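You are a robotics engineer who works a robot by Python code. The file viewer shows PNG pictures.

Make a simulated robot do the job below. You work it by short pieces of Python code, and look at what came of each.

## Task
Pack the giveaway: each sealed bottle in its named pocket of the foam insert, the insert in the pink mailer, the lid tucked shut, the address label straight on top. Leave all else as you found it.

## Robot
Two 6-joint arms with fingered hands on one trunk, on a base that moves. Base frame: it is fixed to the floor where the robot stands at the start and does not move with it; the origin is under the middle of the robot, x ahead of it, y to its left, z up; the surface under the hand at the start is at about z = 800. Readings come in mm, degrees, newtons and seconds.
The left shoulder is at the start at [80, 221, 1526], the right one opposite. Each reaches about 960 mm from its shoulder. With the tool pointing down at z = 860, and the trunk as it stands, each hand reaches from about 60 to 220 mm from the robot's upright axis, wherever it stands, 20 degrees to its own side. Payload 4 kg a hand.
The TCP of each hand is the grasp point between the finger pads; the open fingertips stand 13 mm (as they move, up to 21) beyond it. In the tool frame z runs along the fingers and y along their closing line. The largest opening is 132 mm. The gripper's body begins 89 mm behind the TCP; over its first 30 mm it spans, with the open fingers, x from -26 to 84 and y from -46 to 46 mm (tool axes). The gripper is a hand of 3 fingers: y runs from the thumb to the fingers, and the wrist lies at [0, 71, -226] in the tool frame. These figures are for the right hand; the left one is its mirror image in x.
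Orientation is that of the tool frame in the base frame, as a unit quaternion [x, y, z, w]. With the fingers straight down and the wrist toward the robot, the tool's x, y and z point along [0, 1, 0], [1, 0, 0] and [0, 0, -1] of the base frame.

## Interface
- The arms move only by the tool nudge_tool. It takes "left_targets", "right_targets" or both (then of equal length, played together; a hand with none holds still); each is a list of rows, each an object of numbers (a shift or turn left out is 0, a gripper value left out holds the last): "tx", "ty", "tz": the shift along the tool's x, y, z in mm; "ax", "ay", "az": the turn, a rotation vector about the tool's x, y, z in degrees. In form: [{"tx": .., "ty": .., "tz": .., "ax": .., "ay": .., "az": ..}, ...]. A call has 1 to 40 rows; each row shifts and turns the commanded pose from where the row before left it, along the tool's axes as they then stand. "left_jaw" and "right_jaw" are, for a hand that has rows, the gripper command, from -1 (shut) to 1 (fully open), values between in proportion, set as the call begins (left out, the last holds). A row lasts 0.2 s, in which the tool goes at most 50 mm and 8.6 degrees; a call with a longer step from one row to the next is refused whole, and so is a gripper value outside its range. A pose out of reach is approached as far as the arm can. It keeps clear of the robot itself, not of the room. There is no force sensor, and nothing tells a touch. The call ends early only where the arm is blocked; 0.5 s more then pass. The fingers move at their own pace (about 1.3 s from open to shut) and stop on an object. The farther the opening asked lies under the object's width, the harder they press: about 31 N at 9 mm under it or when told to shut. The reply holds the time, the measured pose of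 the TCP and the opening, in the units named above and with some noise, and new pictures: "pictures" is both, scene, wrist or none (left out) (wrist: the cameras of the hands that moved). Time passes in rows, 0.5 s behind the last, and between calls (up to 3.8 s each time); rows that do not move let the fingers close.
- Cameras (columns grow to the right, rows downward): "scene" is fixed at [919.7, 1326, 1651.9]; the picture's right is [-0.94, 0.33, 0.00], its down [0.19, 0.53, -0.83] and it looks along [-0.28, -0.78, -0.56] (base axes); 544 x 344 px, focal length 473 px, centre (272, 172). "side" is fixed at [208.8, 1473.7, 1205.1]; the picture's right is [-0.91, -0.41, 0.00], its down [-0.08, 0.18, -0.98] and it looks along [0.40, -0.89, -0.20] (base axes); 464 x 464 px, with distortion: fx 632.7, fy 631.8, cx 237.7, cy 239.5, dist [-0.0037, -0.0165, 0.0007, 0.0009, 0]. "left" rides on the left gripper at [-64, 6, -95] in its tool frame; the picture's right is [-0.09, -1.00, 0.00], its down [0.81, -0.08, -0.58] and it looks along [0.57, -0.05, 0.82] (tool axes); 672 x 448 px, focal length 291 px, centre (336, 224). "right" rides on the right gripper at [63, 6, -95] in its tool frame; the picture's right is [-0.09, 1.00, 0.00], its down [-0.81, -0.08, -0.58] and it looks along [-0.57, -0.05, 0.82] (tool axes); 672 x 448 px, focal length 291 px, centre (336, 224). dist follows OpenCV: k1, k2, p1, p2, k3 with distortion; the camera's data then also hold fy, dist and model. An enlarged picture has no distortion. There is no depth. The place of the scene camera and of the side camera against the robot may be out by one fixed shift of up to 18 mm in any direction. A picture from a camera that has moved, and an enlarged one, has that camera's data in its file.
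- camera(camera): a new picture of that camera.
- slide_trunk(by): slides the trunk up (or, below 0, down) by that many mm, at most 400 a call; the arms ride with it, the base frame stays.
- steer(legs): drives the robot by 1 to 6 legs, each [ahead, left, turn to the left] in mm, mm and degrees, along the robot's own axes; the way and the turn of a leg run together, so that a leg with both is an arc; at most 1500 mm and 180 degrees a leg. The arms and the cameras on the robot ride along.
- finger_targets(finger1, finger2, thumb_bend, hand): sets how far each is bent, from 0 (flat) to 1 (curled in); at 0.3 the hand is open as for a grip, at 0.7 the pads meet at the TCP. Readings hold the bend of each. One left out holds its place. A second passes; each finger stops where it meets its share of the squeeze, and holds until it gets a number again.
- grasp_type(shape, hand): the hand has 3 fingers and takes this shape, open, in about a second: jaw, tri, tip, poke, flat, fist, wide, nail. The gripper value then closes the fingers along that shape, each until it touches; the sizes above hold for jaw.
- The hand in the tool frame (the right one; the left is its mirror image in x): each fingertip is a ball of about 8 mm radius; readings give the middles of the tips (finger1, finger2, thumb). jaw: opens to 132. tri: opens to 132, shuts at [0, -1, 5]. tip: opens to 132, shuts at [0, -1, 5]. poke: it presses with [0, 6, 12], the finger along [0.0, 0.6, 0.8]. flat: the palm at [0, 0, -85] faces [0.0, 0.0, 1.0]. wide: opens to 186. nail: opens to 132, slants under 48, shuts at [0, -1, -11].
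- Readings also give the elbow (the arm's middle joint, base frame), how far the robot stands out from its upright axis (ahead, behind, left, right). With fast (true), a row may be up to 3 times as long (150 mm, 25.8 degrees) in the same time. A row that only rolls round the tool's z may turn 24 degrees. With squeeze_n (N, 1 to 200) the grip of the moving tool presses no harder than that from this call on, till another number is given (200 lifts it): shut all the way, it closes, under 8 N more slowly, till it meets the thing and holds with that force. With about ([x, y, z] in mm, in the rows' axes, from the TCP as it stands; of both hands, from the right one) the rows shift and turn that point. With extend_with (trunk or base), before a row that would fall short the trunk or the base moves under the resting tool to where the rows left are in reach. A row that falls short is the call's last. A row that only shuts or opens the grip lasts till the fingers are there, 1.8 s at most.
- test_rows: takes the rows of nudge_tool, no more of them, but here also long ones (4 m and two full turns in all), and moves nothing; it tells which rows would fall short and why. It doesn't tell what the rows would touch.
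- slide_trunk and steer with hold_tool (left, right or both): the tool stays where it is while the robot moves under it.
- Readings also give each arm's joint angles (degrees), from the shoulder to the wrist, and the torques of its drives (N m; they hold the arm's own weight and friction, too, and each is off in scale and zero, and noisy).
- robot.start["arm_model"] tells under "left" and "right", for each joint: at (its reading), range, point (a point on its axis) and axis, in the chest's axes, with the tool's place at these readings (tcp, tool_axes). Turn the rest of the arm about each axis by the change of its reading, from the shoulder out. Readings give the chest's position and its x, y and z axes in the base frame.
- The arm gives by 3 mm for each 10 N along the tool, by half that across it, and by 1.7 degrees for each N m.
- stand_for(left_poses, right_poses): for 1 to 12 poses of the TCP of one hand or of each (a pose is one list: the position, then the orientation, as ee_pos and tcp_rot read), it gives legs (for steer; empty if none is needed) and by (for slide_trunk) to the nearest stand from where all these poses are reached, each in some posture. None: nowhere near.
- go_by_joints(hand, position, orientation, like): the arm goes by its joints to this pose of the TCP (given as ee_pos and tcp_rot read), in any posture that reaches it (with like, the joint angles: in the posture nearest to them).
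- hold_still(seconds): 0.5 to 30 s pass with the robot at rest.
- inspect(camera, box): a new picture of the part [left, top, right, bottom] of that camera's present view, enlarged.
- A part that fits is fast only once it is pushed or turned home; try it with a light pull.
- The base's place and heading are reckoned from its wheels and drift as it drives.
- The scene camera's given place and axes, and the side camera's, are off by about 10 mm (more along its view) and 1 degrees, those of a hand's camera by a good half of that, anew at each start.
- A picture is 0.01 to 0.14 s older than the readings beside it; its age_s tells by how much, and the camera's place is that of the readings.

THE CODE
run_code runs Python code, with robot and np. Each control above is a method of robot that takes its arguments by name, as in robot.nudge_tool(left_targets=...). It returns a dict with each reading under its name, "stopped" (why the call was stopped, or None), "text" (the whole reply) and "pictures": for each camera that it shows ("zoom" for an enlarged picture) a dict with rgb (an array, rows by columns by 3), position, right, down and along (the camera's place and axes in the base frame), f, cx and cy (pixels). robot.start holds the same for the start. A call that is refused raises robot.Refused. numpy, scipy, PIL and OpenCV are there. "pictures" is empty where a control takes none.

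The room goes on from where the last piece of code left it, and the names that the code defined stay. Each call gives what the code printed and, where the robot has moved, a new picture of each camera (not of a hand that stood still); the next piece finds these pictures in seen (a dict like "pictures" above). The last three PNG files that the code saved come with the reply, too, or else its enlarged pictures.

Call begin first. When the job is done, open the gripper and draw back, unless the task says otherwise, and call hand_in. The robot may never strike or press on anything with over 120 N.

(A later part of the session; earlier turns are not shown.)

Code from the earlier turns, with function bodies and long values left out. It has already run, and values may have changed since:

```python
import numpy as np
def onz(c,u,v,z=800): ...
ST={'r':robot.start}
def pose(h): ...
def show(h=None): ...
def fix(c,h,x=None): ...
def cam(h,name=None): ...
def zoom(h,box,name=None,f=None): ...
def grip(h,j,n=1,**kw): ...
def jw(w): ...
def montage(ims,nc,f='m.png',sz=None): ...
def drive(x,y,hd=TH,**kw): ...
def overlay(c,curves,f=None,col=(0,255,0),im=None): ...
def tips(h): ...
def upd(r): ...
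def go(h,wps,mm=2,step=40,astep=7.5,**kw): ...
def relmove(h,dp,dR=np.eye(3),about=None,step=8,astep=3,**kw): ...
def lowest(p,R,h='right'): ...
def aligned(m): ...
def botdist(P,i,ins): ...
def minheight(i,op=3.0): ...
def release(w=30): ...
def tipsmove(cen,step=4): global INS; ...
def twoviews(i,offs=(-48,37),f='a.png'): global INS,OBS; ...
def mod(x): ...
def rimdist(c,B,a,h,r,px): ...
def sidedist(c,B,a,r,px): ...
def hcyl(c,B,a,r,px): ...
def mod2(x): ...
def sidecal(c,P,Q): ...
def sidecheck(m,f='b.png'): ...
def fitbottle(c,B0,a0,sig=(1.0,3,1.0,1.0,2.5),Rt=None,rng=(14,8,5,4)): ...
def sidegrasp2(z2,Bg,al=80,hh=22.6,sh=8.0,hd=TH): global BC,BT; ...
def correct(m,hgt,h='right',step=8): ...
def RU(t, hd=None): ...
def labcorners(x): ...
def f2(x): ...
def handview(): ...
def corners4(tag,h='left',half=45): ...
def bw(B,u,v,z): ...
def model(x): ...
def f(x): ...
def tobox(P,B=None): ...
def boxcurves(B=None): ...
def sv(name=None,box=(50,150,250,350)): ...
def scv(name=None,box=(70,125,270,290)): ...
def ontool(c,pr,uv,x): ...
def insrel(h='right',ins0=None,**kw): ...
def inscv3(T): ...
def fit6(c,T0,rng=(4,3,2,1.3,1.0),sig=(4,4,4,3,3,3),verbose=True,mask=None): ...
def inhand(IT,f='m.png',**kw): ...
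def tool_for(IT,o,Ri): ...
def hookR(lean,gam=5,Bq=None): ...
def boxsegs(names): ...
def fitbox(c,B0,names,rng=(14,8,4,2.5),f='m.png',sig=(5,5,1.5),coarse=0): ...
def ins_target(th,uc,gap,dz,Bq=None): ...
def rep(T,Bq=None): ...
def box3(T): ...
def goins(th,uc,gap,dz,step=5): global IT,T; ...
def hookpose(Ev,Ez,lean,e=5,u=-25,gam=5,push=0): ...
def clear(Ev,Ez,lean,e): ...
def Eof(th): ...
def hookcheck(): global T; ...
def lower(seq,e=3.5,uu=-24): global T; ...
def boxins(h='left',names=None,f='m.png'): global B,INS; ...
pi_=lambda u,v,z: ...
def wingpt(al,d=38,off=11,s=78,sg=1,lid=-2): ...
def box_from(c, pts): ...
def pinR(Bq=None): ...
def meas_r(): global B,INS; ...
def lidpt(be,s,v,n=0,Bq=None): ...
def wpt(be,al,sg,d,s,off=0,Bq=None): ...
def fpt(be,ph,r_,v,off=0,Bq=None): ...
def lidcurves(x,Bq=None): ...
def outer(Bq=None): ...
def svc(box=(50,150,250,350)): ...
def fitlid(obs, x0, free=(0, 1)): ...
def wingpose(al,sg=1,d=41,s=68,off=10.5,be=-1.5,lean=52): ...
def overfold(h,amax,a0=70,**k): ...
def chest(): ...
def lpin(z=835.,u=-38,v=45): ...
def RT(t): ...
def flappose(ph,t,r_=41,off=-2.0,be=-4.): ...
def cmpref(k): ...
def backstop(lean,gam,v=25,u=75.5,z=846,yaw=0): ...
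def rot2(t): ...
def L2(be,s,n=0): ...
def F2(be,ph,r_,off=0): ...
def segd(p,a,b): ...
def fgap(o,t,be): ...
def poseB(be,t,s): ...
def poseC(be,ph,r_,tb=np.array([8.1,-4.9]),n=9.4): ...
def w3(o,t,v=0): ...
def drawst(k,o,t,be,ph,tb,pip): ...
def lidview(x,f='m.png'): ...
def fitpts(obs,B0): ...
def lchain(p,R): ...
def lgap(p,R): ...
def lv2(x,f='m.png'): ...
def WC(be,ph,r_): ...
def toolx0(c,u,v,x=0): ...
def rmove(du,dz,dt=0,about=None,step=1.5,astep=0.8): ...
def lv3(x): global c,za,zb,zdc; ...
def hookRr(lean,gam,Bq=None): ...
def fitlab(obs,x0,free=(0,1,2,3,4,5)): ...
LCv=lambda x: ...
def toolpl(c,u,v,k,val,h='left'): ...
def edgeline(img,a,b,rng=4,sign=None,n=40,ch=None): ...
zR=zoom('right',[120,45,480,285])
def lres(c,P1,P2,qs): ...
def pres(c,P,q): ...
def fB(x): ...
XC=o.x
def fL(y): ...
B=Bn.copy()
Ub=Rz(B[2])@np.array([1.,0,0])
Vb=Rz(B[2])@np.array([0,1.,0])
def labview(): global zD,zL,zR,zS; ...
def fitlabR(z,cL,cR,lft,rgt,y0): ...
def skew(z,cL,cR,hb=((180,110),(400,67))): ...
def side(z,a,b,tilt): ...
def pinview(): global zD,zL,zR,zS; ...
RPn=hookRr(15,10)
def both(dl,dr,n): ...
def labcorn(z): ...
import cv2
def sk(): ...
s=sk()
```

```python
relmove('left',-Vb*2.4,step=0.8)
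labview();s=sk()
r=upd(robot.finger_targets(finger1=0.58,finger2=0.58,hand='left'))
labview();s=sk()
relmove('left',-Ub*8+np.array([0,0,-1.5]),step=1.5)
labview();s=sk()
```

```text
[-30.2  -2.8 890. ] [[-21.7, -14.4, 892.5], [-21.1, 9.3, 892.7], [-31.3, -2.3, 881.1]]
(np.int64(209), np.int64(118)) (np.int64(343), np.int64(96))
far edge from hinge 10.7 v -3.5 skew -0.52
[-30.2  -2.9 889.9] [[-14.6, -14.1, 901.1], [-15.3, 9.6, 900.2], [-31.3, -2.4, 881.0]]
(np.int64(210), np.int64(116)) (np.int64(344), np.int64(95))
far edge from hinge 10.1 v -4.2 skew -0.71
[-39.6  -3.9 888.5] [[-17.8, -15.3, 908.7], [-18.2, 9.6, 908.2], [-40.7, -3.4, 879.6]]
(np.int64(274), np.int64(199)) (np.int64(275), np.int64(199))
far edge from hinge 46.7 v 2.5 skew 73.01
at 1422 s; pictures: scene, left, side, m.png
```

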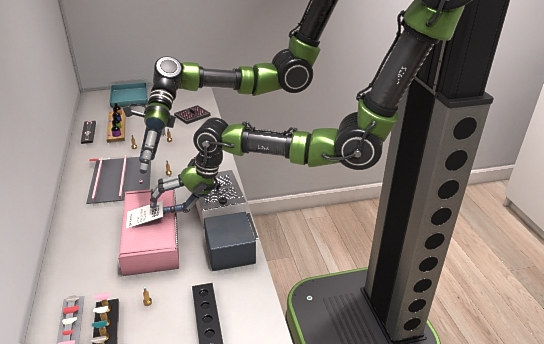

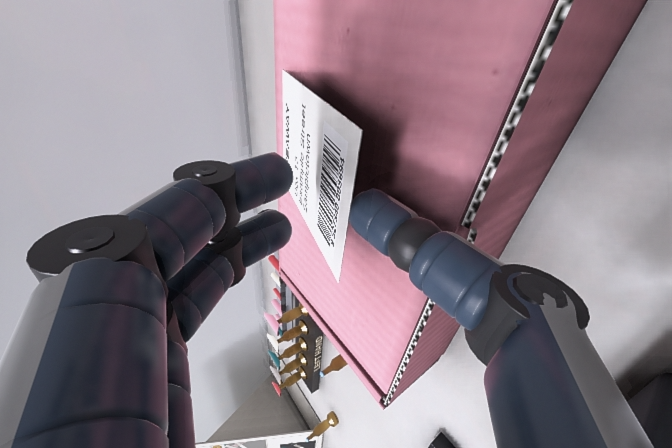

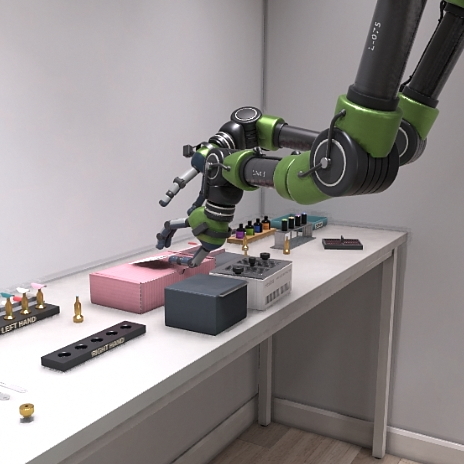

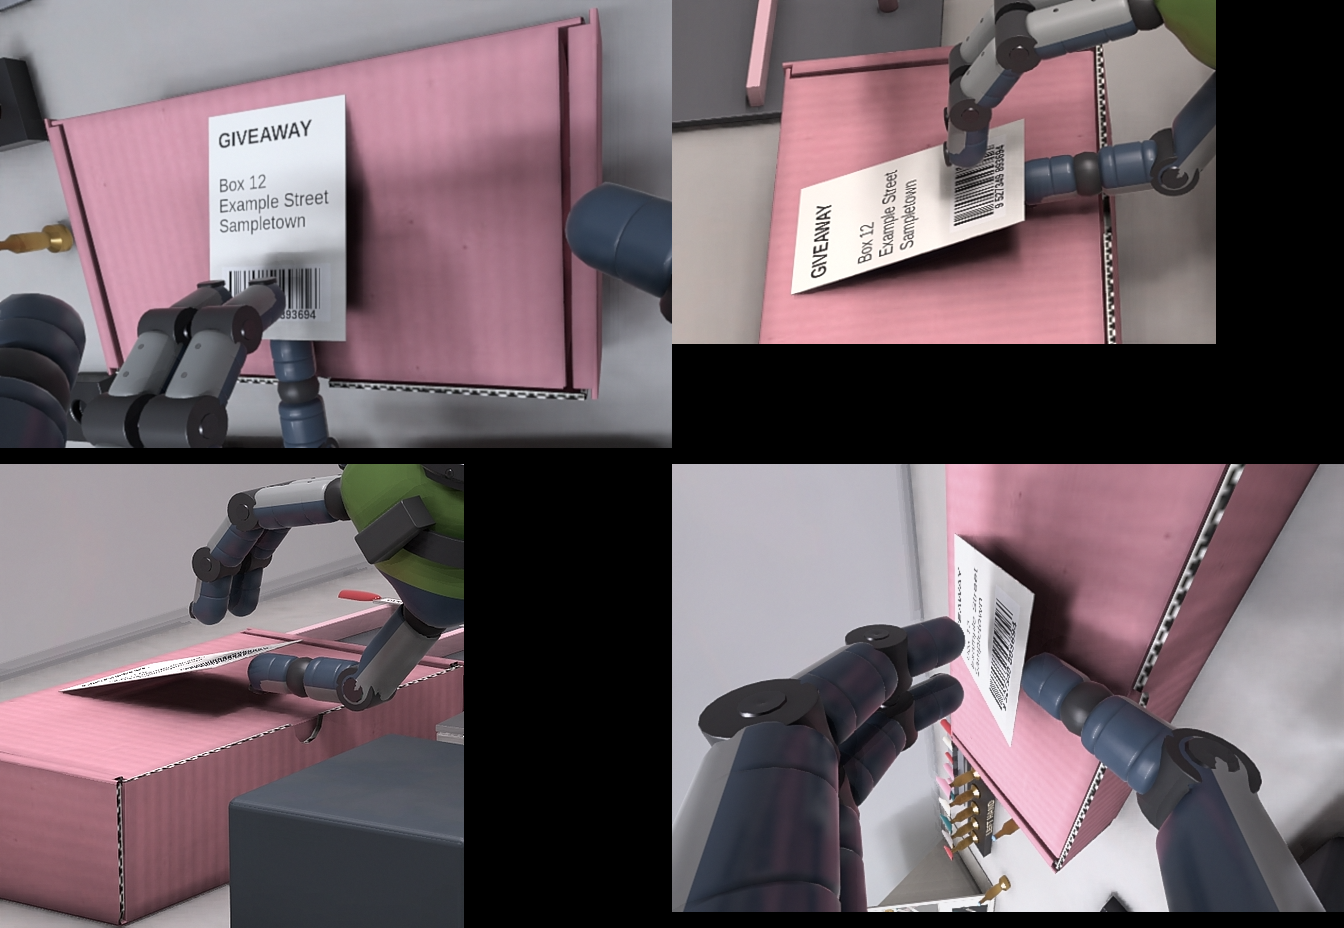

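```python
def labcorn(z):
    im=np.asarray(z['rgb'],float);m=((im[...,1]>175)&(im[...,2]>175)&(np.abs(im[...,0]-im[...,1])<18)).astype(np.uint8);m[:70]=0;m[:,400:]=0;m[:,:170]=0
    n,lab,st,_=cv2.connectedComponentsWithStats(m);k=1+np.argmax(st[1:,4]);ys,xs=np.where(lab==k)
    i=np.argmin(xs+ys*1.0);j=np.argmin(-xs+ys*1.0);return (int(xs[i]),int(ys[i])),(int(xs[j]),int(ys[j]))
s=sk()
relmove('left',-Ub*16,step=1.5)
labview();s=sk()
```

```text
(210, 117) (344, 95)
far edge from hinge 10.3 v -4.1 skew -0.33
[-54.4  -2.5 889. ] [[-32.6, -13.9, 909.2], [-33.0, 11.0, 908.7], [-55.5, -1.9, 880.1]]
(207, 105) (341, 78)
far edge from hinge 4.8 v -3.6 skew 0.8
at 1425 s; pictures: scene, left, side, m.png
```

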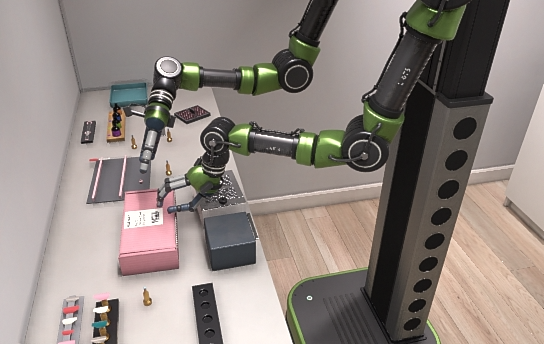

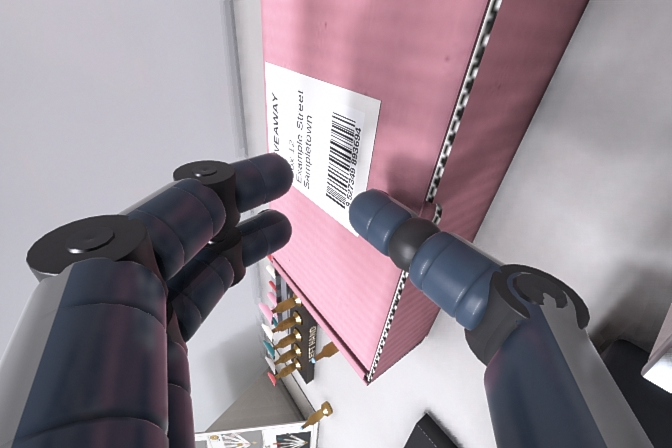

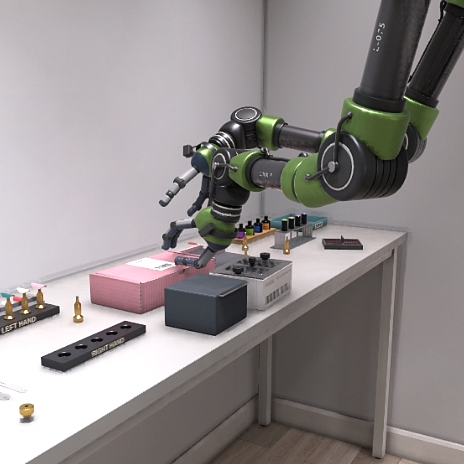

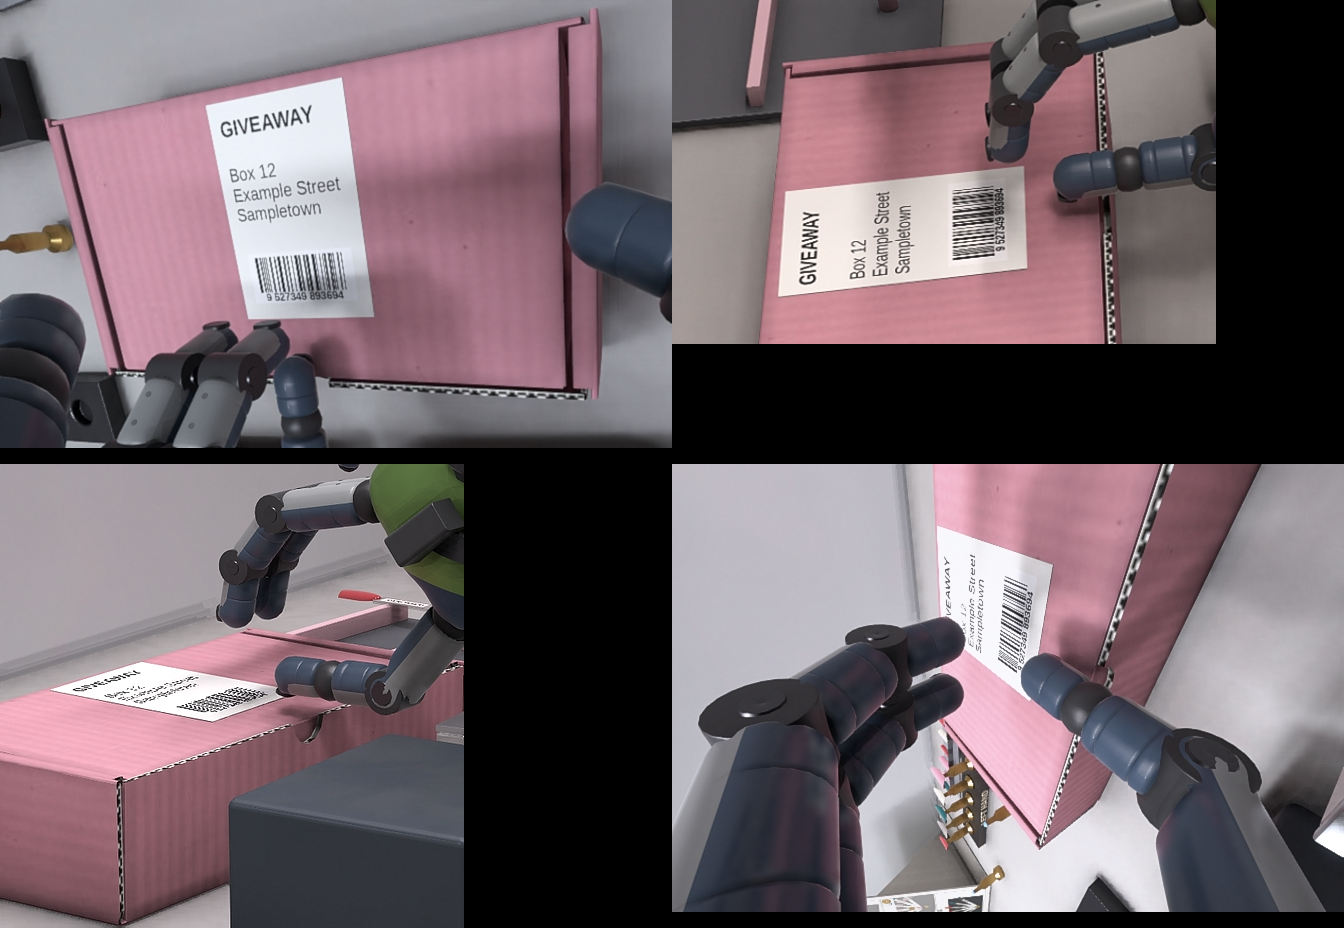

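```python
relmove('left',-Ub*10+np.array([0,0,25.]),step=6)
go('left',[(bw(B,-110,40,970),RU(60,B[2])),(bw(B,-130,150,990),RU(60,B[2]))],step=20,astep=4)
RPn=hookRr(15,12);TT=np.array([-12,79.,3.2])
def padpose(u,v,z):return bw(B,u,v,z)-RPn@TT
go('right',[(padpose(-15,-40,940),RPn),(padpose(-20,-4,890),RPn)],step=15,astep=3)
go('right',[(padpose(-20,-4,875),RPn)],step=4)
upd(robot.hold_still(seconds=0.6));print(tobox(tips('right')[1],B).round(1),ST['r']['right_joint torques'])
montage([overlay(zoom('side',[125,235,195,305]),[]),overlay(zoom('scene',[110,182,190,236]),[])],2,'m.png')
```

```text
[-21.9  -1.7 874.2] [-1.35, 17.54, -0.9, 9.3, 0.74, 0.6, 0.13]
at 1435 s; pictures: scene, right, left, side, m.png
```

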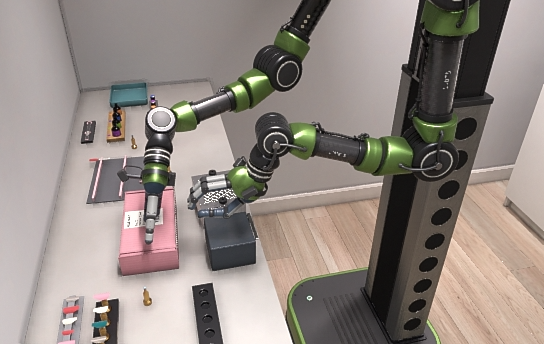

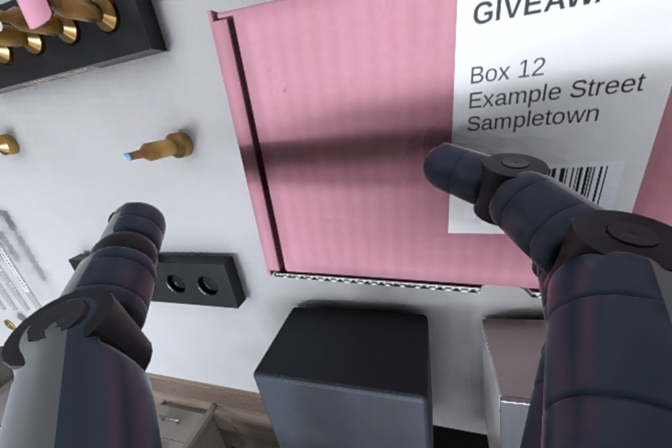

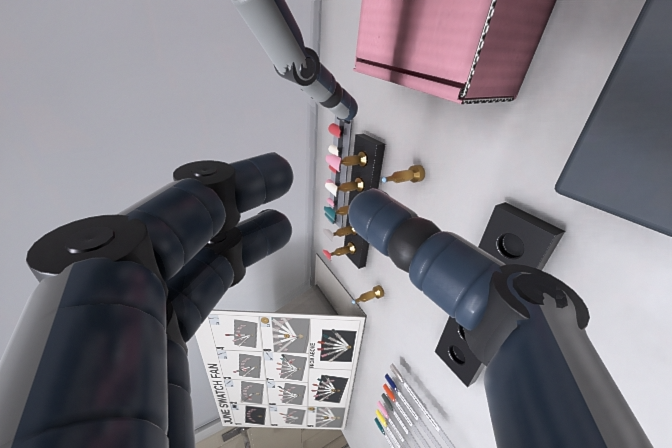

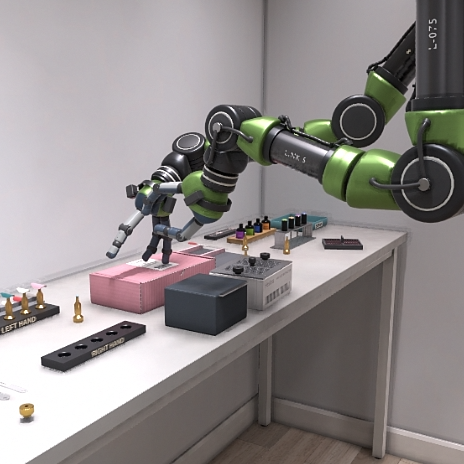

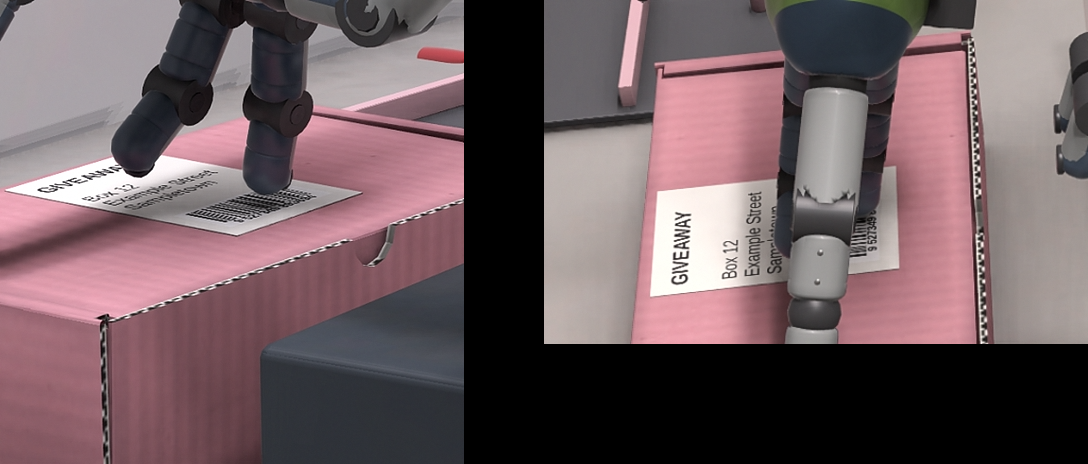

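```python
def labedge():
    z=fix(zoom('scene',[110,182,190,236]),None,XC);im=np.asarray(z['rgb'],float)
    out=[]
    for v in (205,240,280):
        g=im[v,80:170,1];j=np.where(g>0.5*(g.max()+np.median(im[330,110:170,1])))[0];j=j[j>5];
        w=(im[v,80:170,1]>200)&(im[v,80:170,2]>195);out.append(int(np.argmax(w))+80)
    b=np.where((im[330,60:140,0]-im[330,60:140,1])>40)[0][0]+60
    return out,int(b)
print(labedge())
relmove('right',Ub*10+np.array([0,0,-1.5]),step=3)
for i in range(6):
    relmove('right',-Ub*2.5+np.array([0,0,-0.6]),step=1.3);upd(robot.hold_still(seconds=0.5))
    e=labedge();print(i,e,tobox(tips('right')[1],B).round(1),ST['r']['right_joint torques'])
    if e[0][1]>115:break
montage([overlay(zoom('side',[125,235,195,305]),[]),overlay(zoom('scene',[110,182,190,236]),[])],2,'m.png')
```

```text
([112, 110, 107], 88)
0 ([112, 110, 107], 88) [-12.9  -2.7 873.1] [-1.13, 18.26, -0.01, 9.1, 0.55, 0.38, 0.15]
1 ([112, 110, 107], 88) [-16.4  -3.2 874.2] [-1.03, 18.18, -0.96, 9.18, 0.64, 0.44, 0.15]
2 ([112, 110, 107], 88) [-19.9  -2.7 872.5] [-0.73, 17.32, 0.05, 9.99, 0.8, 0.57, 0.18]
3 ([112, 110, 107], 88) [-22.6  -4.  871.5] [-1.0, 17.61, -0.79, 9.23, 0.69, 0.62, 0.24]
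4 ([113, 110, 107], 88) [-24.3  -2.3 872.2] [-1.32, 17.13, -0.26, 8.4, 0.92, 0.53, 0.26]
5 ([113, 110, 107], 88) [-27.6  -3.5 871.4] [-1.28, 17.31, -0.59, 9.36, 0.61, 0.51, 0.31]
at 1445 s; pictures: scene, right, side, m.png
```

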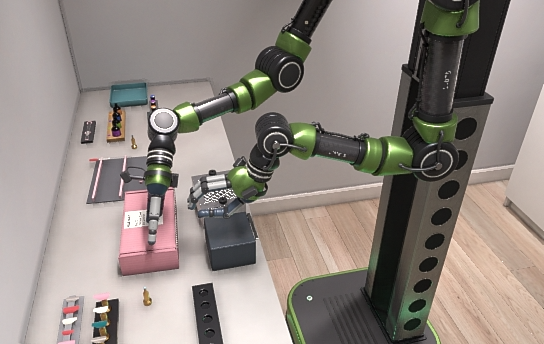

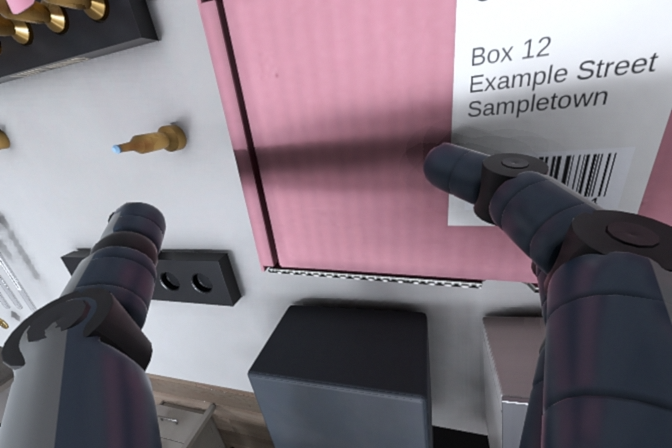

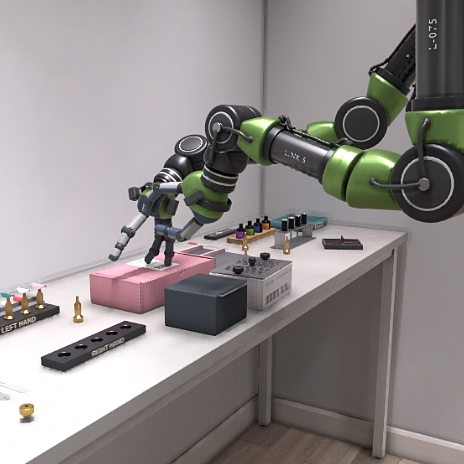

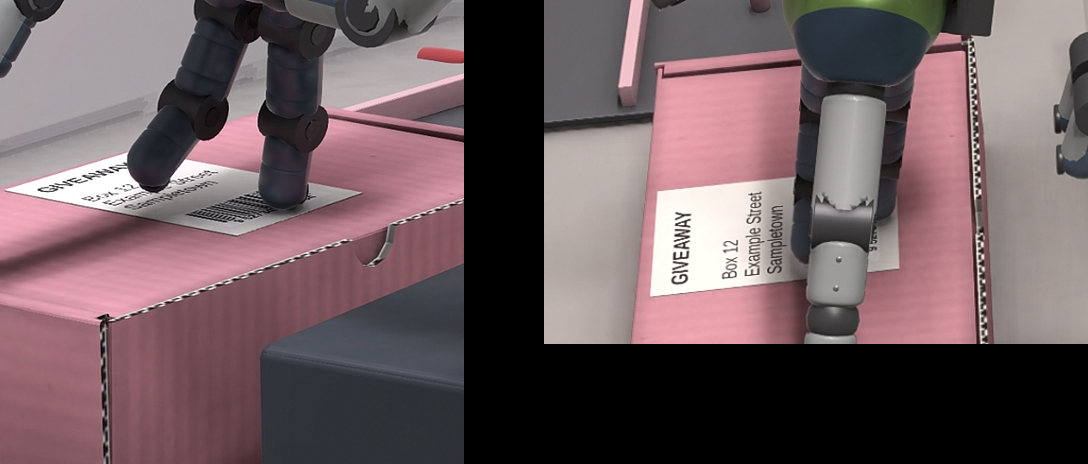

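```python
relmove('right',np.array([0,0,2.5]),step=2);relmove('right',Ub*18,step=6);relmove('right',np.array([0,0,-2.5]),step=1.3)
ims=[]
for i in range(5):
    relmove('right',-Ub*3+np.array([0,0,-0.55]),step=1.5);upd(robot.hold_still(seconds=0.5))
    e=labedge();print(i,e,tobox(tips('right')[1],B).round(1),ST['r']['right_joint torques']);ims.append(overlay(zoom('side',[145,245,185,285]),[]))
    if e[0][1]>115:break
montage(ims,3,'m.png')
```

```text
0 ([113, 110, 107], 88) [-11.5  -4.7 869.4] [-0.18, 17.88, 0.11, 9.32, 0.61, 0.33, 0.35]
1 ([113, 110, 107], 88) [-16.2  -5.2 869.5] [-0.72, 17.74, -0.06, 8.92, 0.73, 0.51, 0.14]
2 ([113, 110, 107], 88) [-17.5  -6.1 868.3] [-0.24, 16.39, 0.01, 8.43, 0.63, 0.5, 0.14]
3 ([113, 110, 107], 88) [-19.9  -7.4 868. ] [-0.71, 17.05, -1.06, 9.24, 0.68, 0.51, 0.15]
4 ([113, 110, 107], 88) [-24.4  -4.1 870.2] [-0.73, 16.77, 0.25, 8.61, 0.71, 0.41, 0.25]
at 1458 s; pictures: scene, right, side, m.png
```

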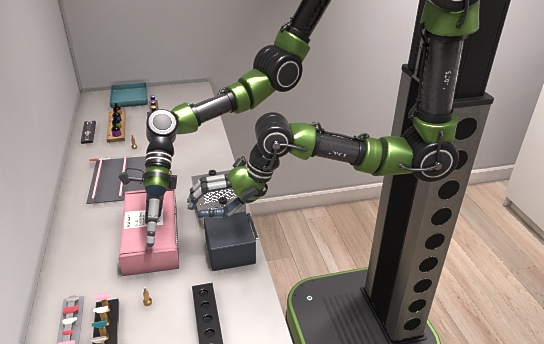

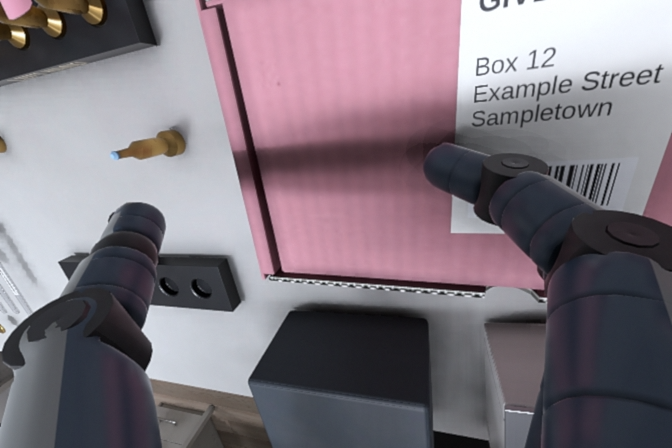

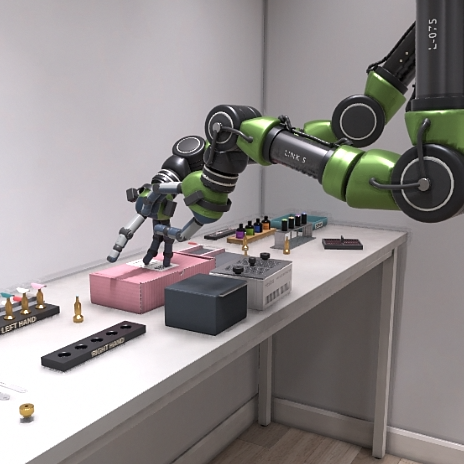

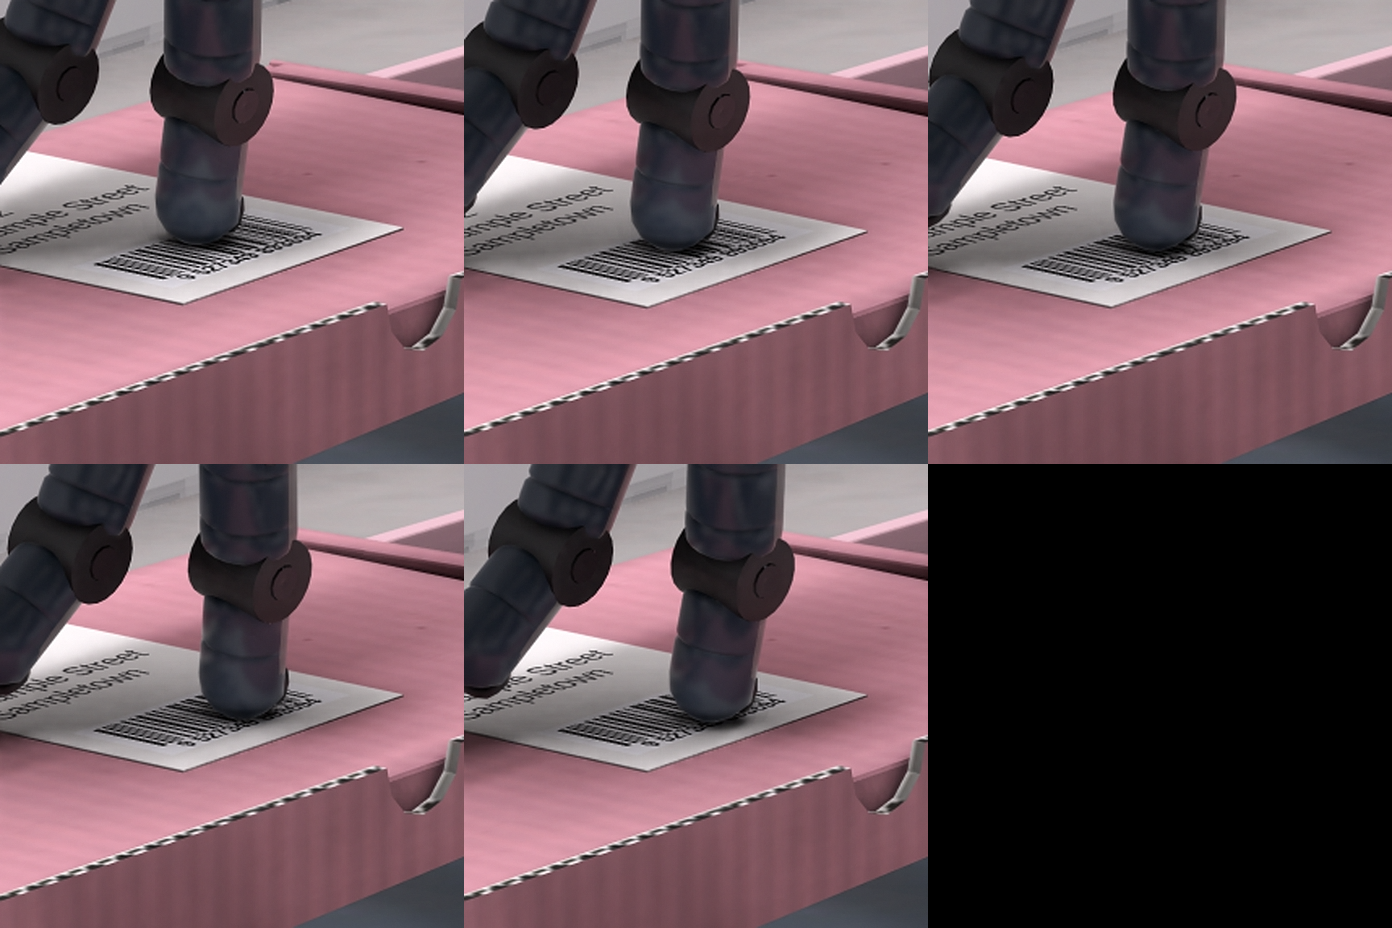

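```python
relmove('right',np.array([0,0,8.]),step=3)
def tq(n=3):
    out=[]
    for i in range(n):out.append(upd(robot.hold_still(seconds=0.5))['right_joint torques'])
    return np.mean(out,0)
ft=tobox(tips('right')[1],B);relmove('right',Ub*(13-ft[0])+Vb*(-4-ft[1]),step=8)
t0=tq();print(tobox(tips('right')[1],B).round(1),t0.round(1))
for dz in (-5,-2,-1.5,-1.5,-1.5):
    relmove('right',np.array([0,0,dz]),step=1.3);t1=tq(2);print(dz,tobox(tips('right')[1],B).round(1),(t1-t0).round(1),ST['r']['right_fingertips'][1])
    if t0[1]-t1[1]>5.5:break
montage([overlay(zoom('side',[125,235,195,305]),[]),overlay(zoom('scene',[110,182,190,236]),[])],2,'m.png')
```

```text
[ 12.9  -4.6 871.9] [-1.  19.2 -0.3  9.4  0.6  0.4  0.2]
-5 [ 13.3  -4.2 869.4] [ 0.5 -1.2  0.2 -2.2 -0.3  0.  -0.1] [-12.3, 75.6, 6.1]
-2 [ 14.7  -3.3 870.1] [ 0.9 -2.  -0.2 -2.6 -0.5  0.1 -0.2] [-12.0, 74.9, 5.3]
-1.5 [ 14.5  -3.1 870.1] [ 0.8 -3.3 -0.1 -5.  -0.9  0.2 -0.2] [-12.0, 74.9, 5.3]
-1.5 [ 13.8  -3.8 870.1] [ 1.5 -4.8  0.1 -4.5 -0.9  0.1 -0.3] [-11.6, 75.7, 4.6]
-1.5 [ 14.1  -3.9 870. ] [ 1.5 -5.9  0.1 -5.9 -1.1  0.   0.1] [-11.6, 75.7, 4.6]
at 1471 s; pictures: scene, right, side, m.png
```

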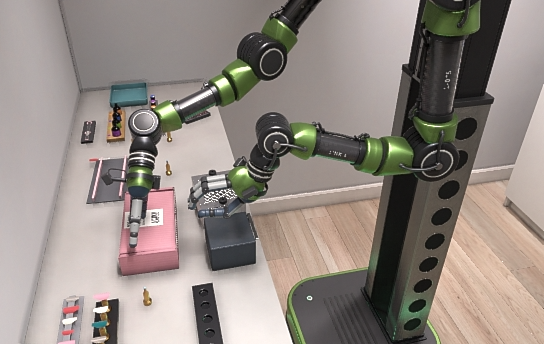

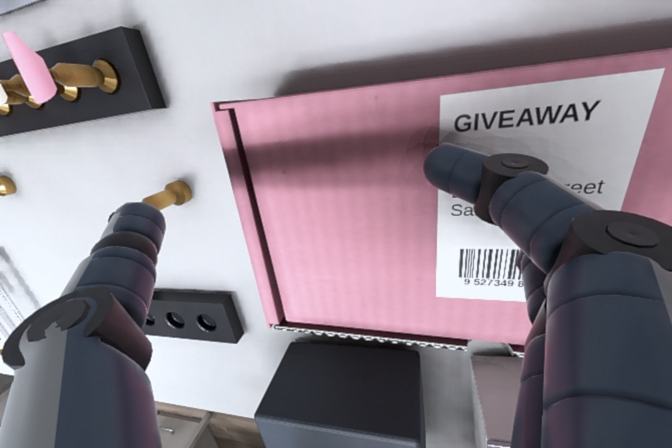

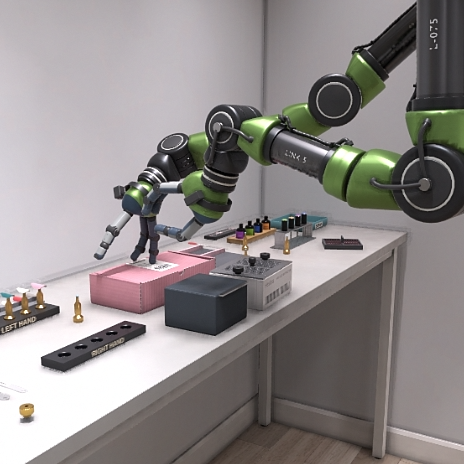

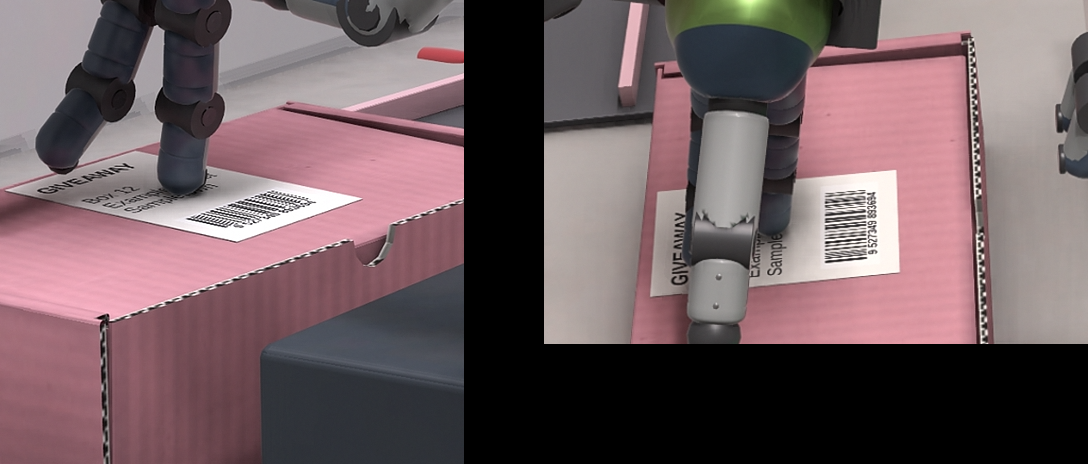

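```python
cur=np.array([13.,-4.]);relmove('right',np.array([0,0,17.]),step=4);zoff=0
for u,v in ((49,18),(49,-26),(-23,-26),(-23,18)):
    relmove('right',Ub*(u-cur[0])+Vb*(v-cur[1]),step=12);cur=np.array([u,v],float)
    t0=tq(1);z0=tobox(tips('right')[1],B)[2];d=17-1.5-(u-13)*0.052
    relmove('right',np.array([0,0,-(d-6)]),step=3);relmove('right',np.array([0,0,-6.]),step=1.5);t1=tq(2)
    print(u,v,round(z0,1),tobox(tips('right')[1],B).round(1),(t1-t0).round(1),[round(float(tobox(t,B)[2]),1) for t in tips('right')])
    relmove('right',np.array([0,0,d]),step=4)
go('right',[(pose('right')[0]-Vb*30+[0,0,50],RPn),(bw(B,-5,-95,975),hookRr(20,20))],step=15,astep=3)
labview();s=sk()
```

```text
MSG: right hand out of reach, approached as far as the arm can: row 4 (row 4: the arm is stretched; short by 11.0 mm and 0.0 degrees)
MSG: right hand out of reach, approached as far as the arm can: row 2 (row 2: the arm is stretched; short by 4.0 mm and 0.0 degrees)
49 18 879.5 [ 38.6  11.6 872.2] [ 0.3  0.6 -0.5 -0.7  0.1  0.  -0.1] [885.5, 872.2, 915.1]
49 -26 885.7 [ 40.8 -31.3 871.8] [ 0.4  0.2  0.6 -1.   0.1 -0.1  0.1] [885.1, 871.8, 914.7]
-23 -26 884.9 [-33.1 -32.8 868.7] [-0.1 -0.8  0.3 -1.4 -0.1 -0.1 -0. ] [881.9, 868.7, 911.2]
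-23 18 885.5 [-31.7  11.  868.7] [ 0.1 -1.   0.4 -1.2 -0.3 -0.1  0.1] [881.9, 868.7, 910.7]
[-130.1  150.6  988.3] [[-111.2, 138.8, 1011.1], [-111.0, 163.7, 1010.6], [-130.1, 151.2, 979.4]]
(209, 108) (342, 81)
far edge from hinge 5.0 v -1.7 skew 0.85
at 1504 s; pictures: scene, right, side, m.png
```

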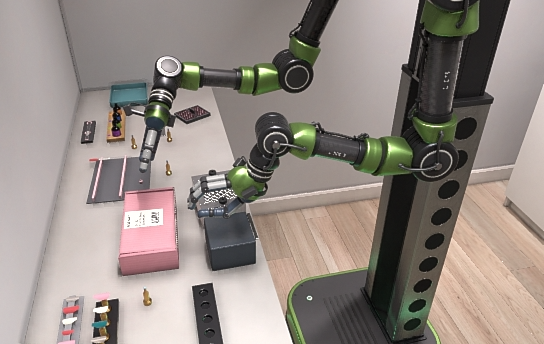

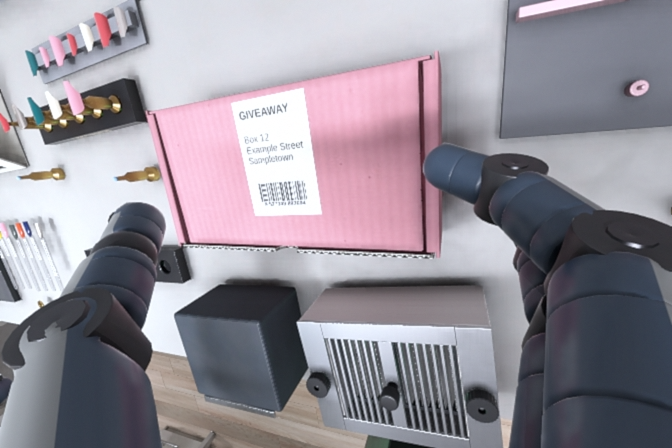

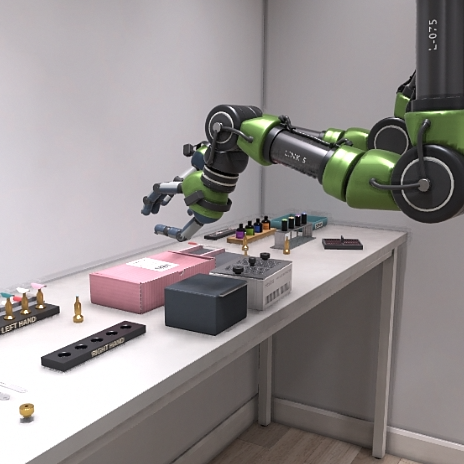

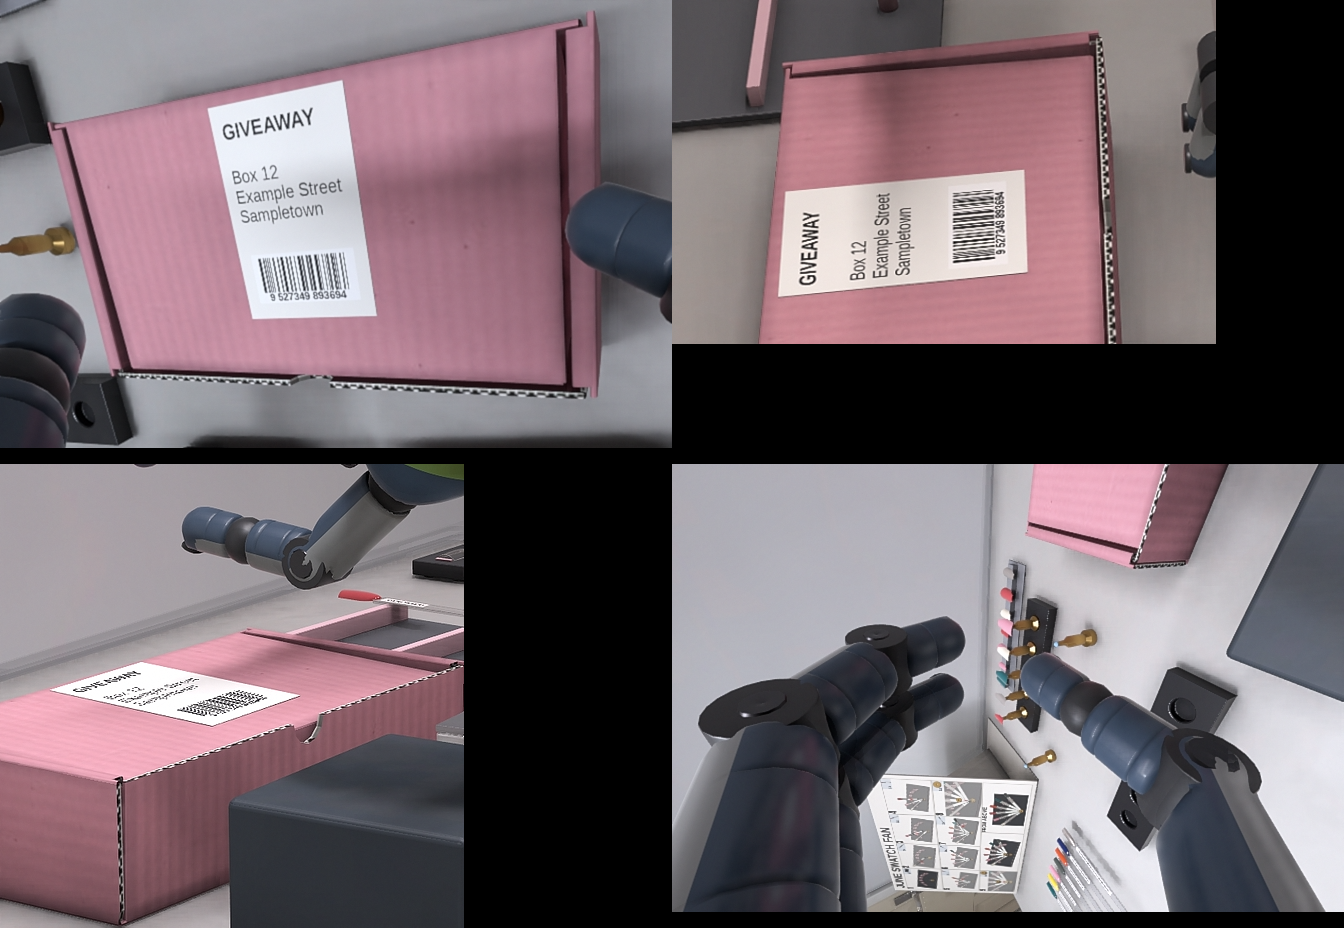

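```python
relmove('left',np.array([0,0,30.]),step=15);relmove('right',np.array([0,0,20.]),step=10)
upd(robot.slide_trunk(by=-45));upd(robot.hold_still(seconds=0.6));print(chest()[0])
RPn=hookRr(15,16);TT=np.array([-12,77.,4.])
go('right',[(padpose(20,-50,935),RPn),(padpose(13,-4,890),RPn)],step=15,astep=3)
def press(u,v,lim=4.5):
    zs=870+(u-13)*0.052
    go('right',[(padpose(u,v,zs+10),RPn)],step=12);t0=tq(1)
    z=tobox(tips('right')[1],B)[2];d=z-zs+3;relmove('right',np.array([0,0,-d]),step=2)
    for i in range(5):
        t1=tq(1)
        if t0[1]-t1[1]>lim:break
        relmove('right',np.array([0,0,-1.5]),step=1.5);d+=1.5
    t1=tq(2);print((u,v),tobox(tips('right')[1],B).round(1),'extra',round(d-(z-zs),1),(t1-t0).round(1),[round(float(tobox(t,B)[2]),1) for t in tips('right')])
    relmove('right',np.array([0,0,d]),step=4)
for u,v in ((48,17),(48,-25),(-22,-25),(-22,17)):press(u,v)
press(13,-4,7)
go('right',[(pose('right')[0]-Vb*30+[0,0,45],RPn),(bw(B,-5,-95,975),hookRr(20,20))],step=15,astep=3)
labview();s=sk()
```

```text
[ 236.4  386.8 1434.5]
(48, 17) [ 51.6  19.  871.2] extra 10.5 [ 0.8 -5.   0.3 -5.  -0.9 -0.2  0.1] [885.7, 871.2, 912.3]
(48, -25) [ 48.9 -22.7 869.9] extra 7.5 [ 2.6 -5.  -0.2 -3.9 -0.7 -0.1 -0.1] [884.7, 869.9, 912.0]
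(-22, -25) [-20.8 -23.2 867.9] extra 7.5 [ 0.9 -6.3  0.4 -6.9 -0.9 -0.5  0.6] [882.6, 867.9, 909.1]
(-22, 17) [-22.   19.1 868.2] extra 9.0 [ 1.7 -4.3 -0.4 -5.5 -1.  -0.3  0.1] [882.1, 868.2, 908.2]
(13, -4) [ 14.3  -1.6 871.6] extra 10.5 [ 1.9 -6.7  0.4 -6.9 -1.4 -0.1 -0.1] [885.0, 871.6, 910.9]
[-131.5  150.2  974.4] [[-112.6, 138.4, 997.2], [-112.3, 163.3, 996.6], [-131.4, 150.7, 965.5]]
(209, 103) (341, 75)
far edge from hinge 4.9 v -3.5 skew 0.84
at 1564 s; pictures: scene, left, side, m.png
```

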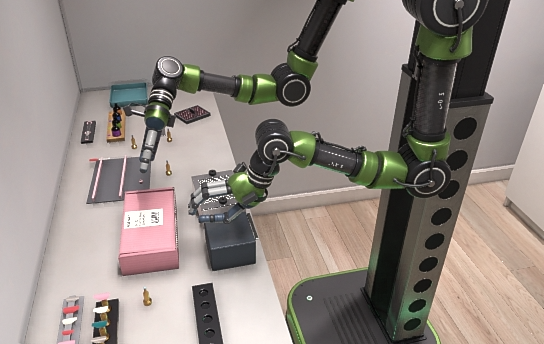

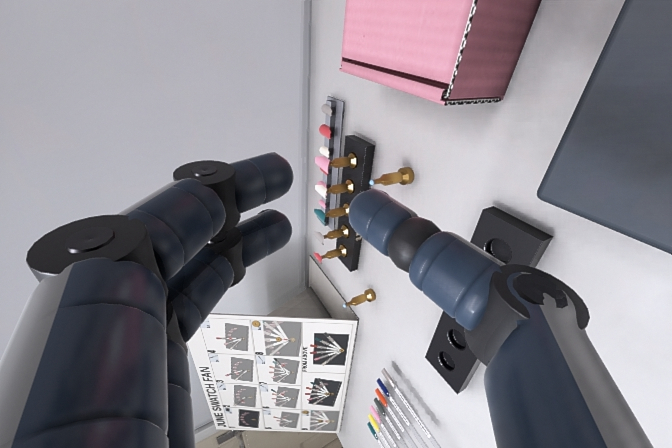

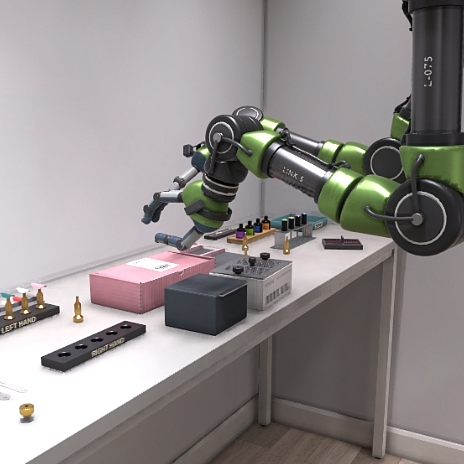

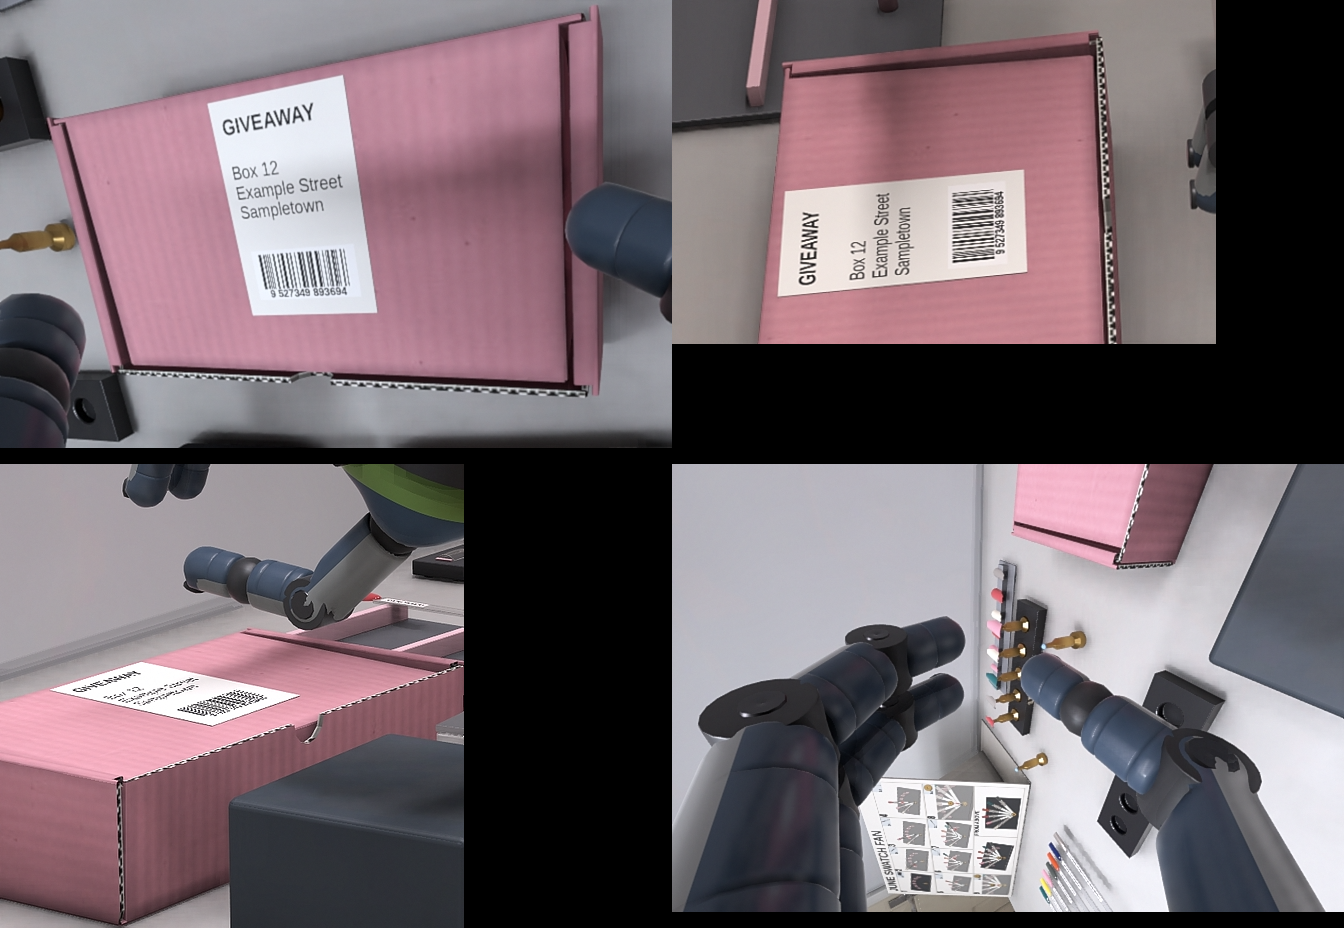

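```python
upd(robot.slide_trunk(by=120))
upd(robot.grasp_type(shape='jaw',hand='left'));upd(robot.grasp_type(shape='jaw',hand='right'))
grip('left',1,2);grip('right',1,2)
cTop=cam('right');overlay(cTop,[],'a.png')
print([lowest(*pose(h),h).round() for h in ('left','right')])
drive(-30,400,-5.7)
upd(robot.hold_still(seconds=20));show()
```

```text
[array([ 708.,  488., 1050.]), array([ 851.,  220., 1063.])]
base [-30.2, 408.9, -6.2]
left [ 528.3  522.5 1092.8] z [0.857, -0.132, -0.499] y [0.493, -0.075, 0.867] w 131.4 q [-7.9, -10.8, 0.0, 122.4, -1.9, -91.5, 4.9]
right [ 613.7  260.3 1095. ] z [0.384, 0.266, -0.884] y [-0.142, -0.929, -0.341] w 132.1 q [-0.9, 17.6, 0.0, 89.5, 57.5, -80.5, 93.8]
at 1592 s; pictures: scene, right, left, side, a.png
```

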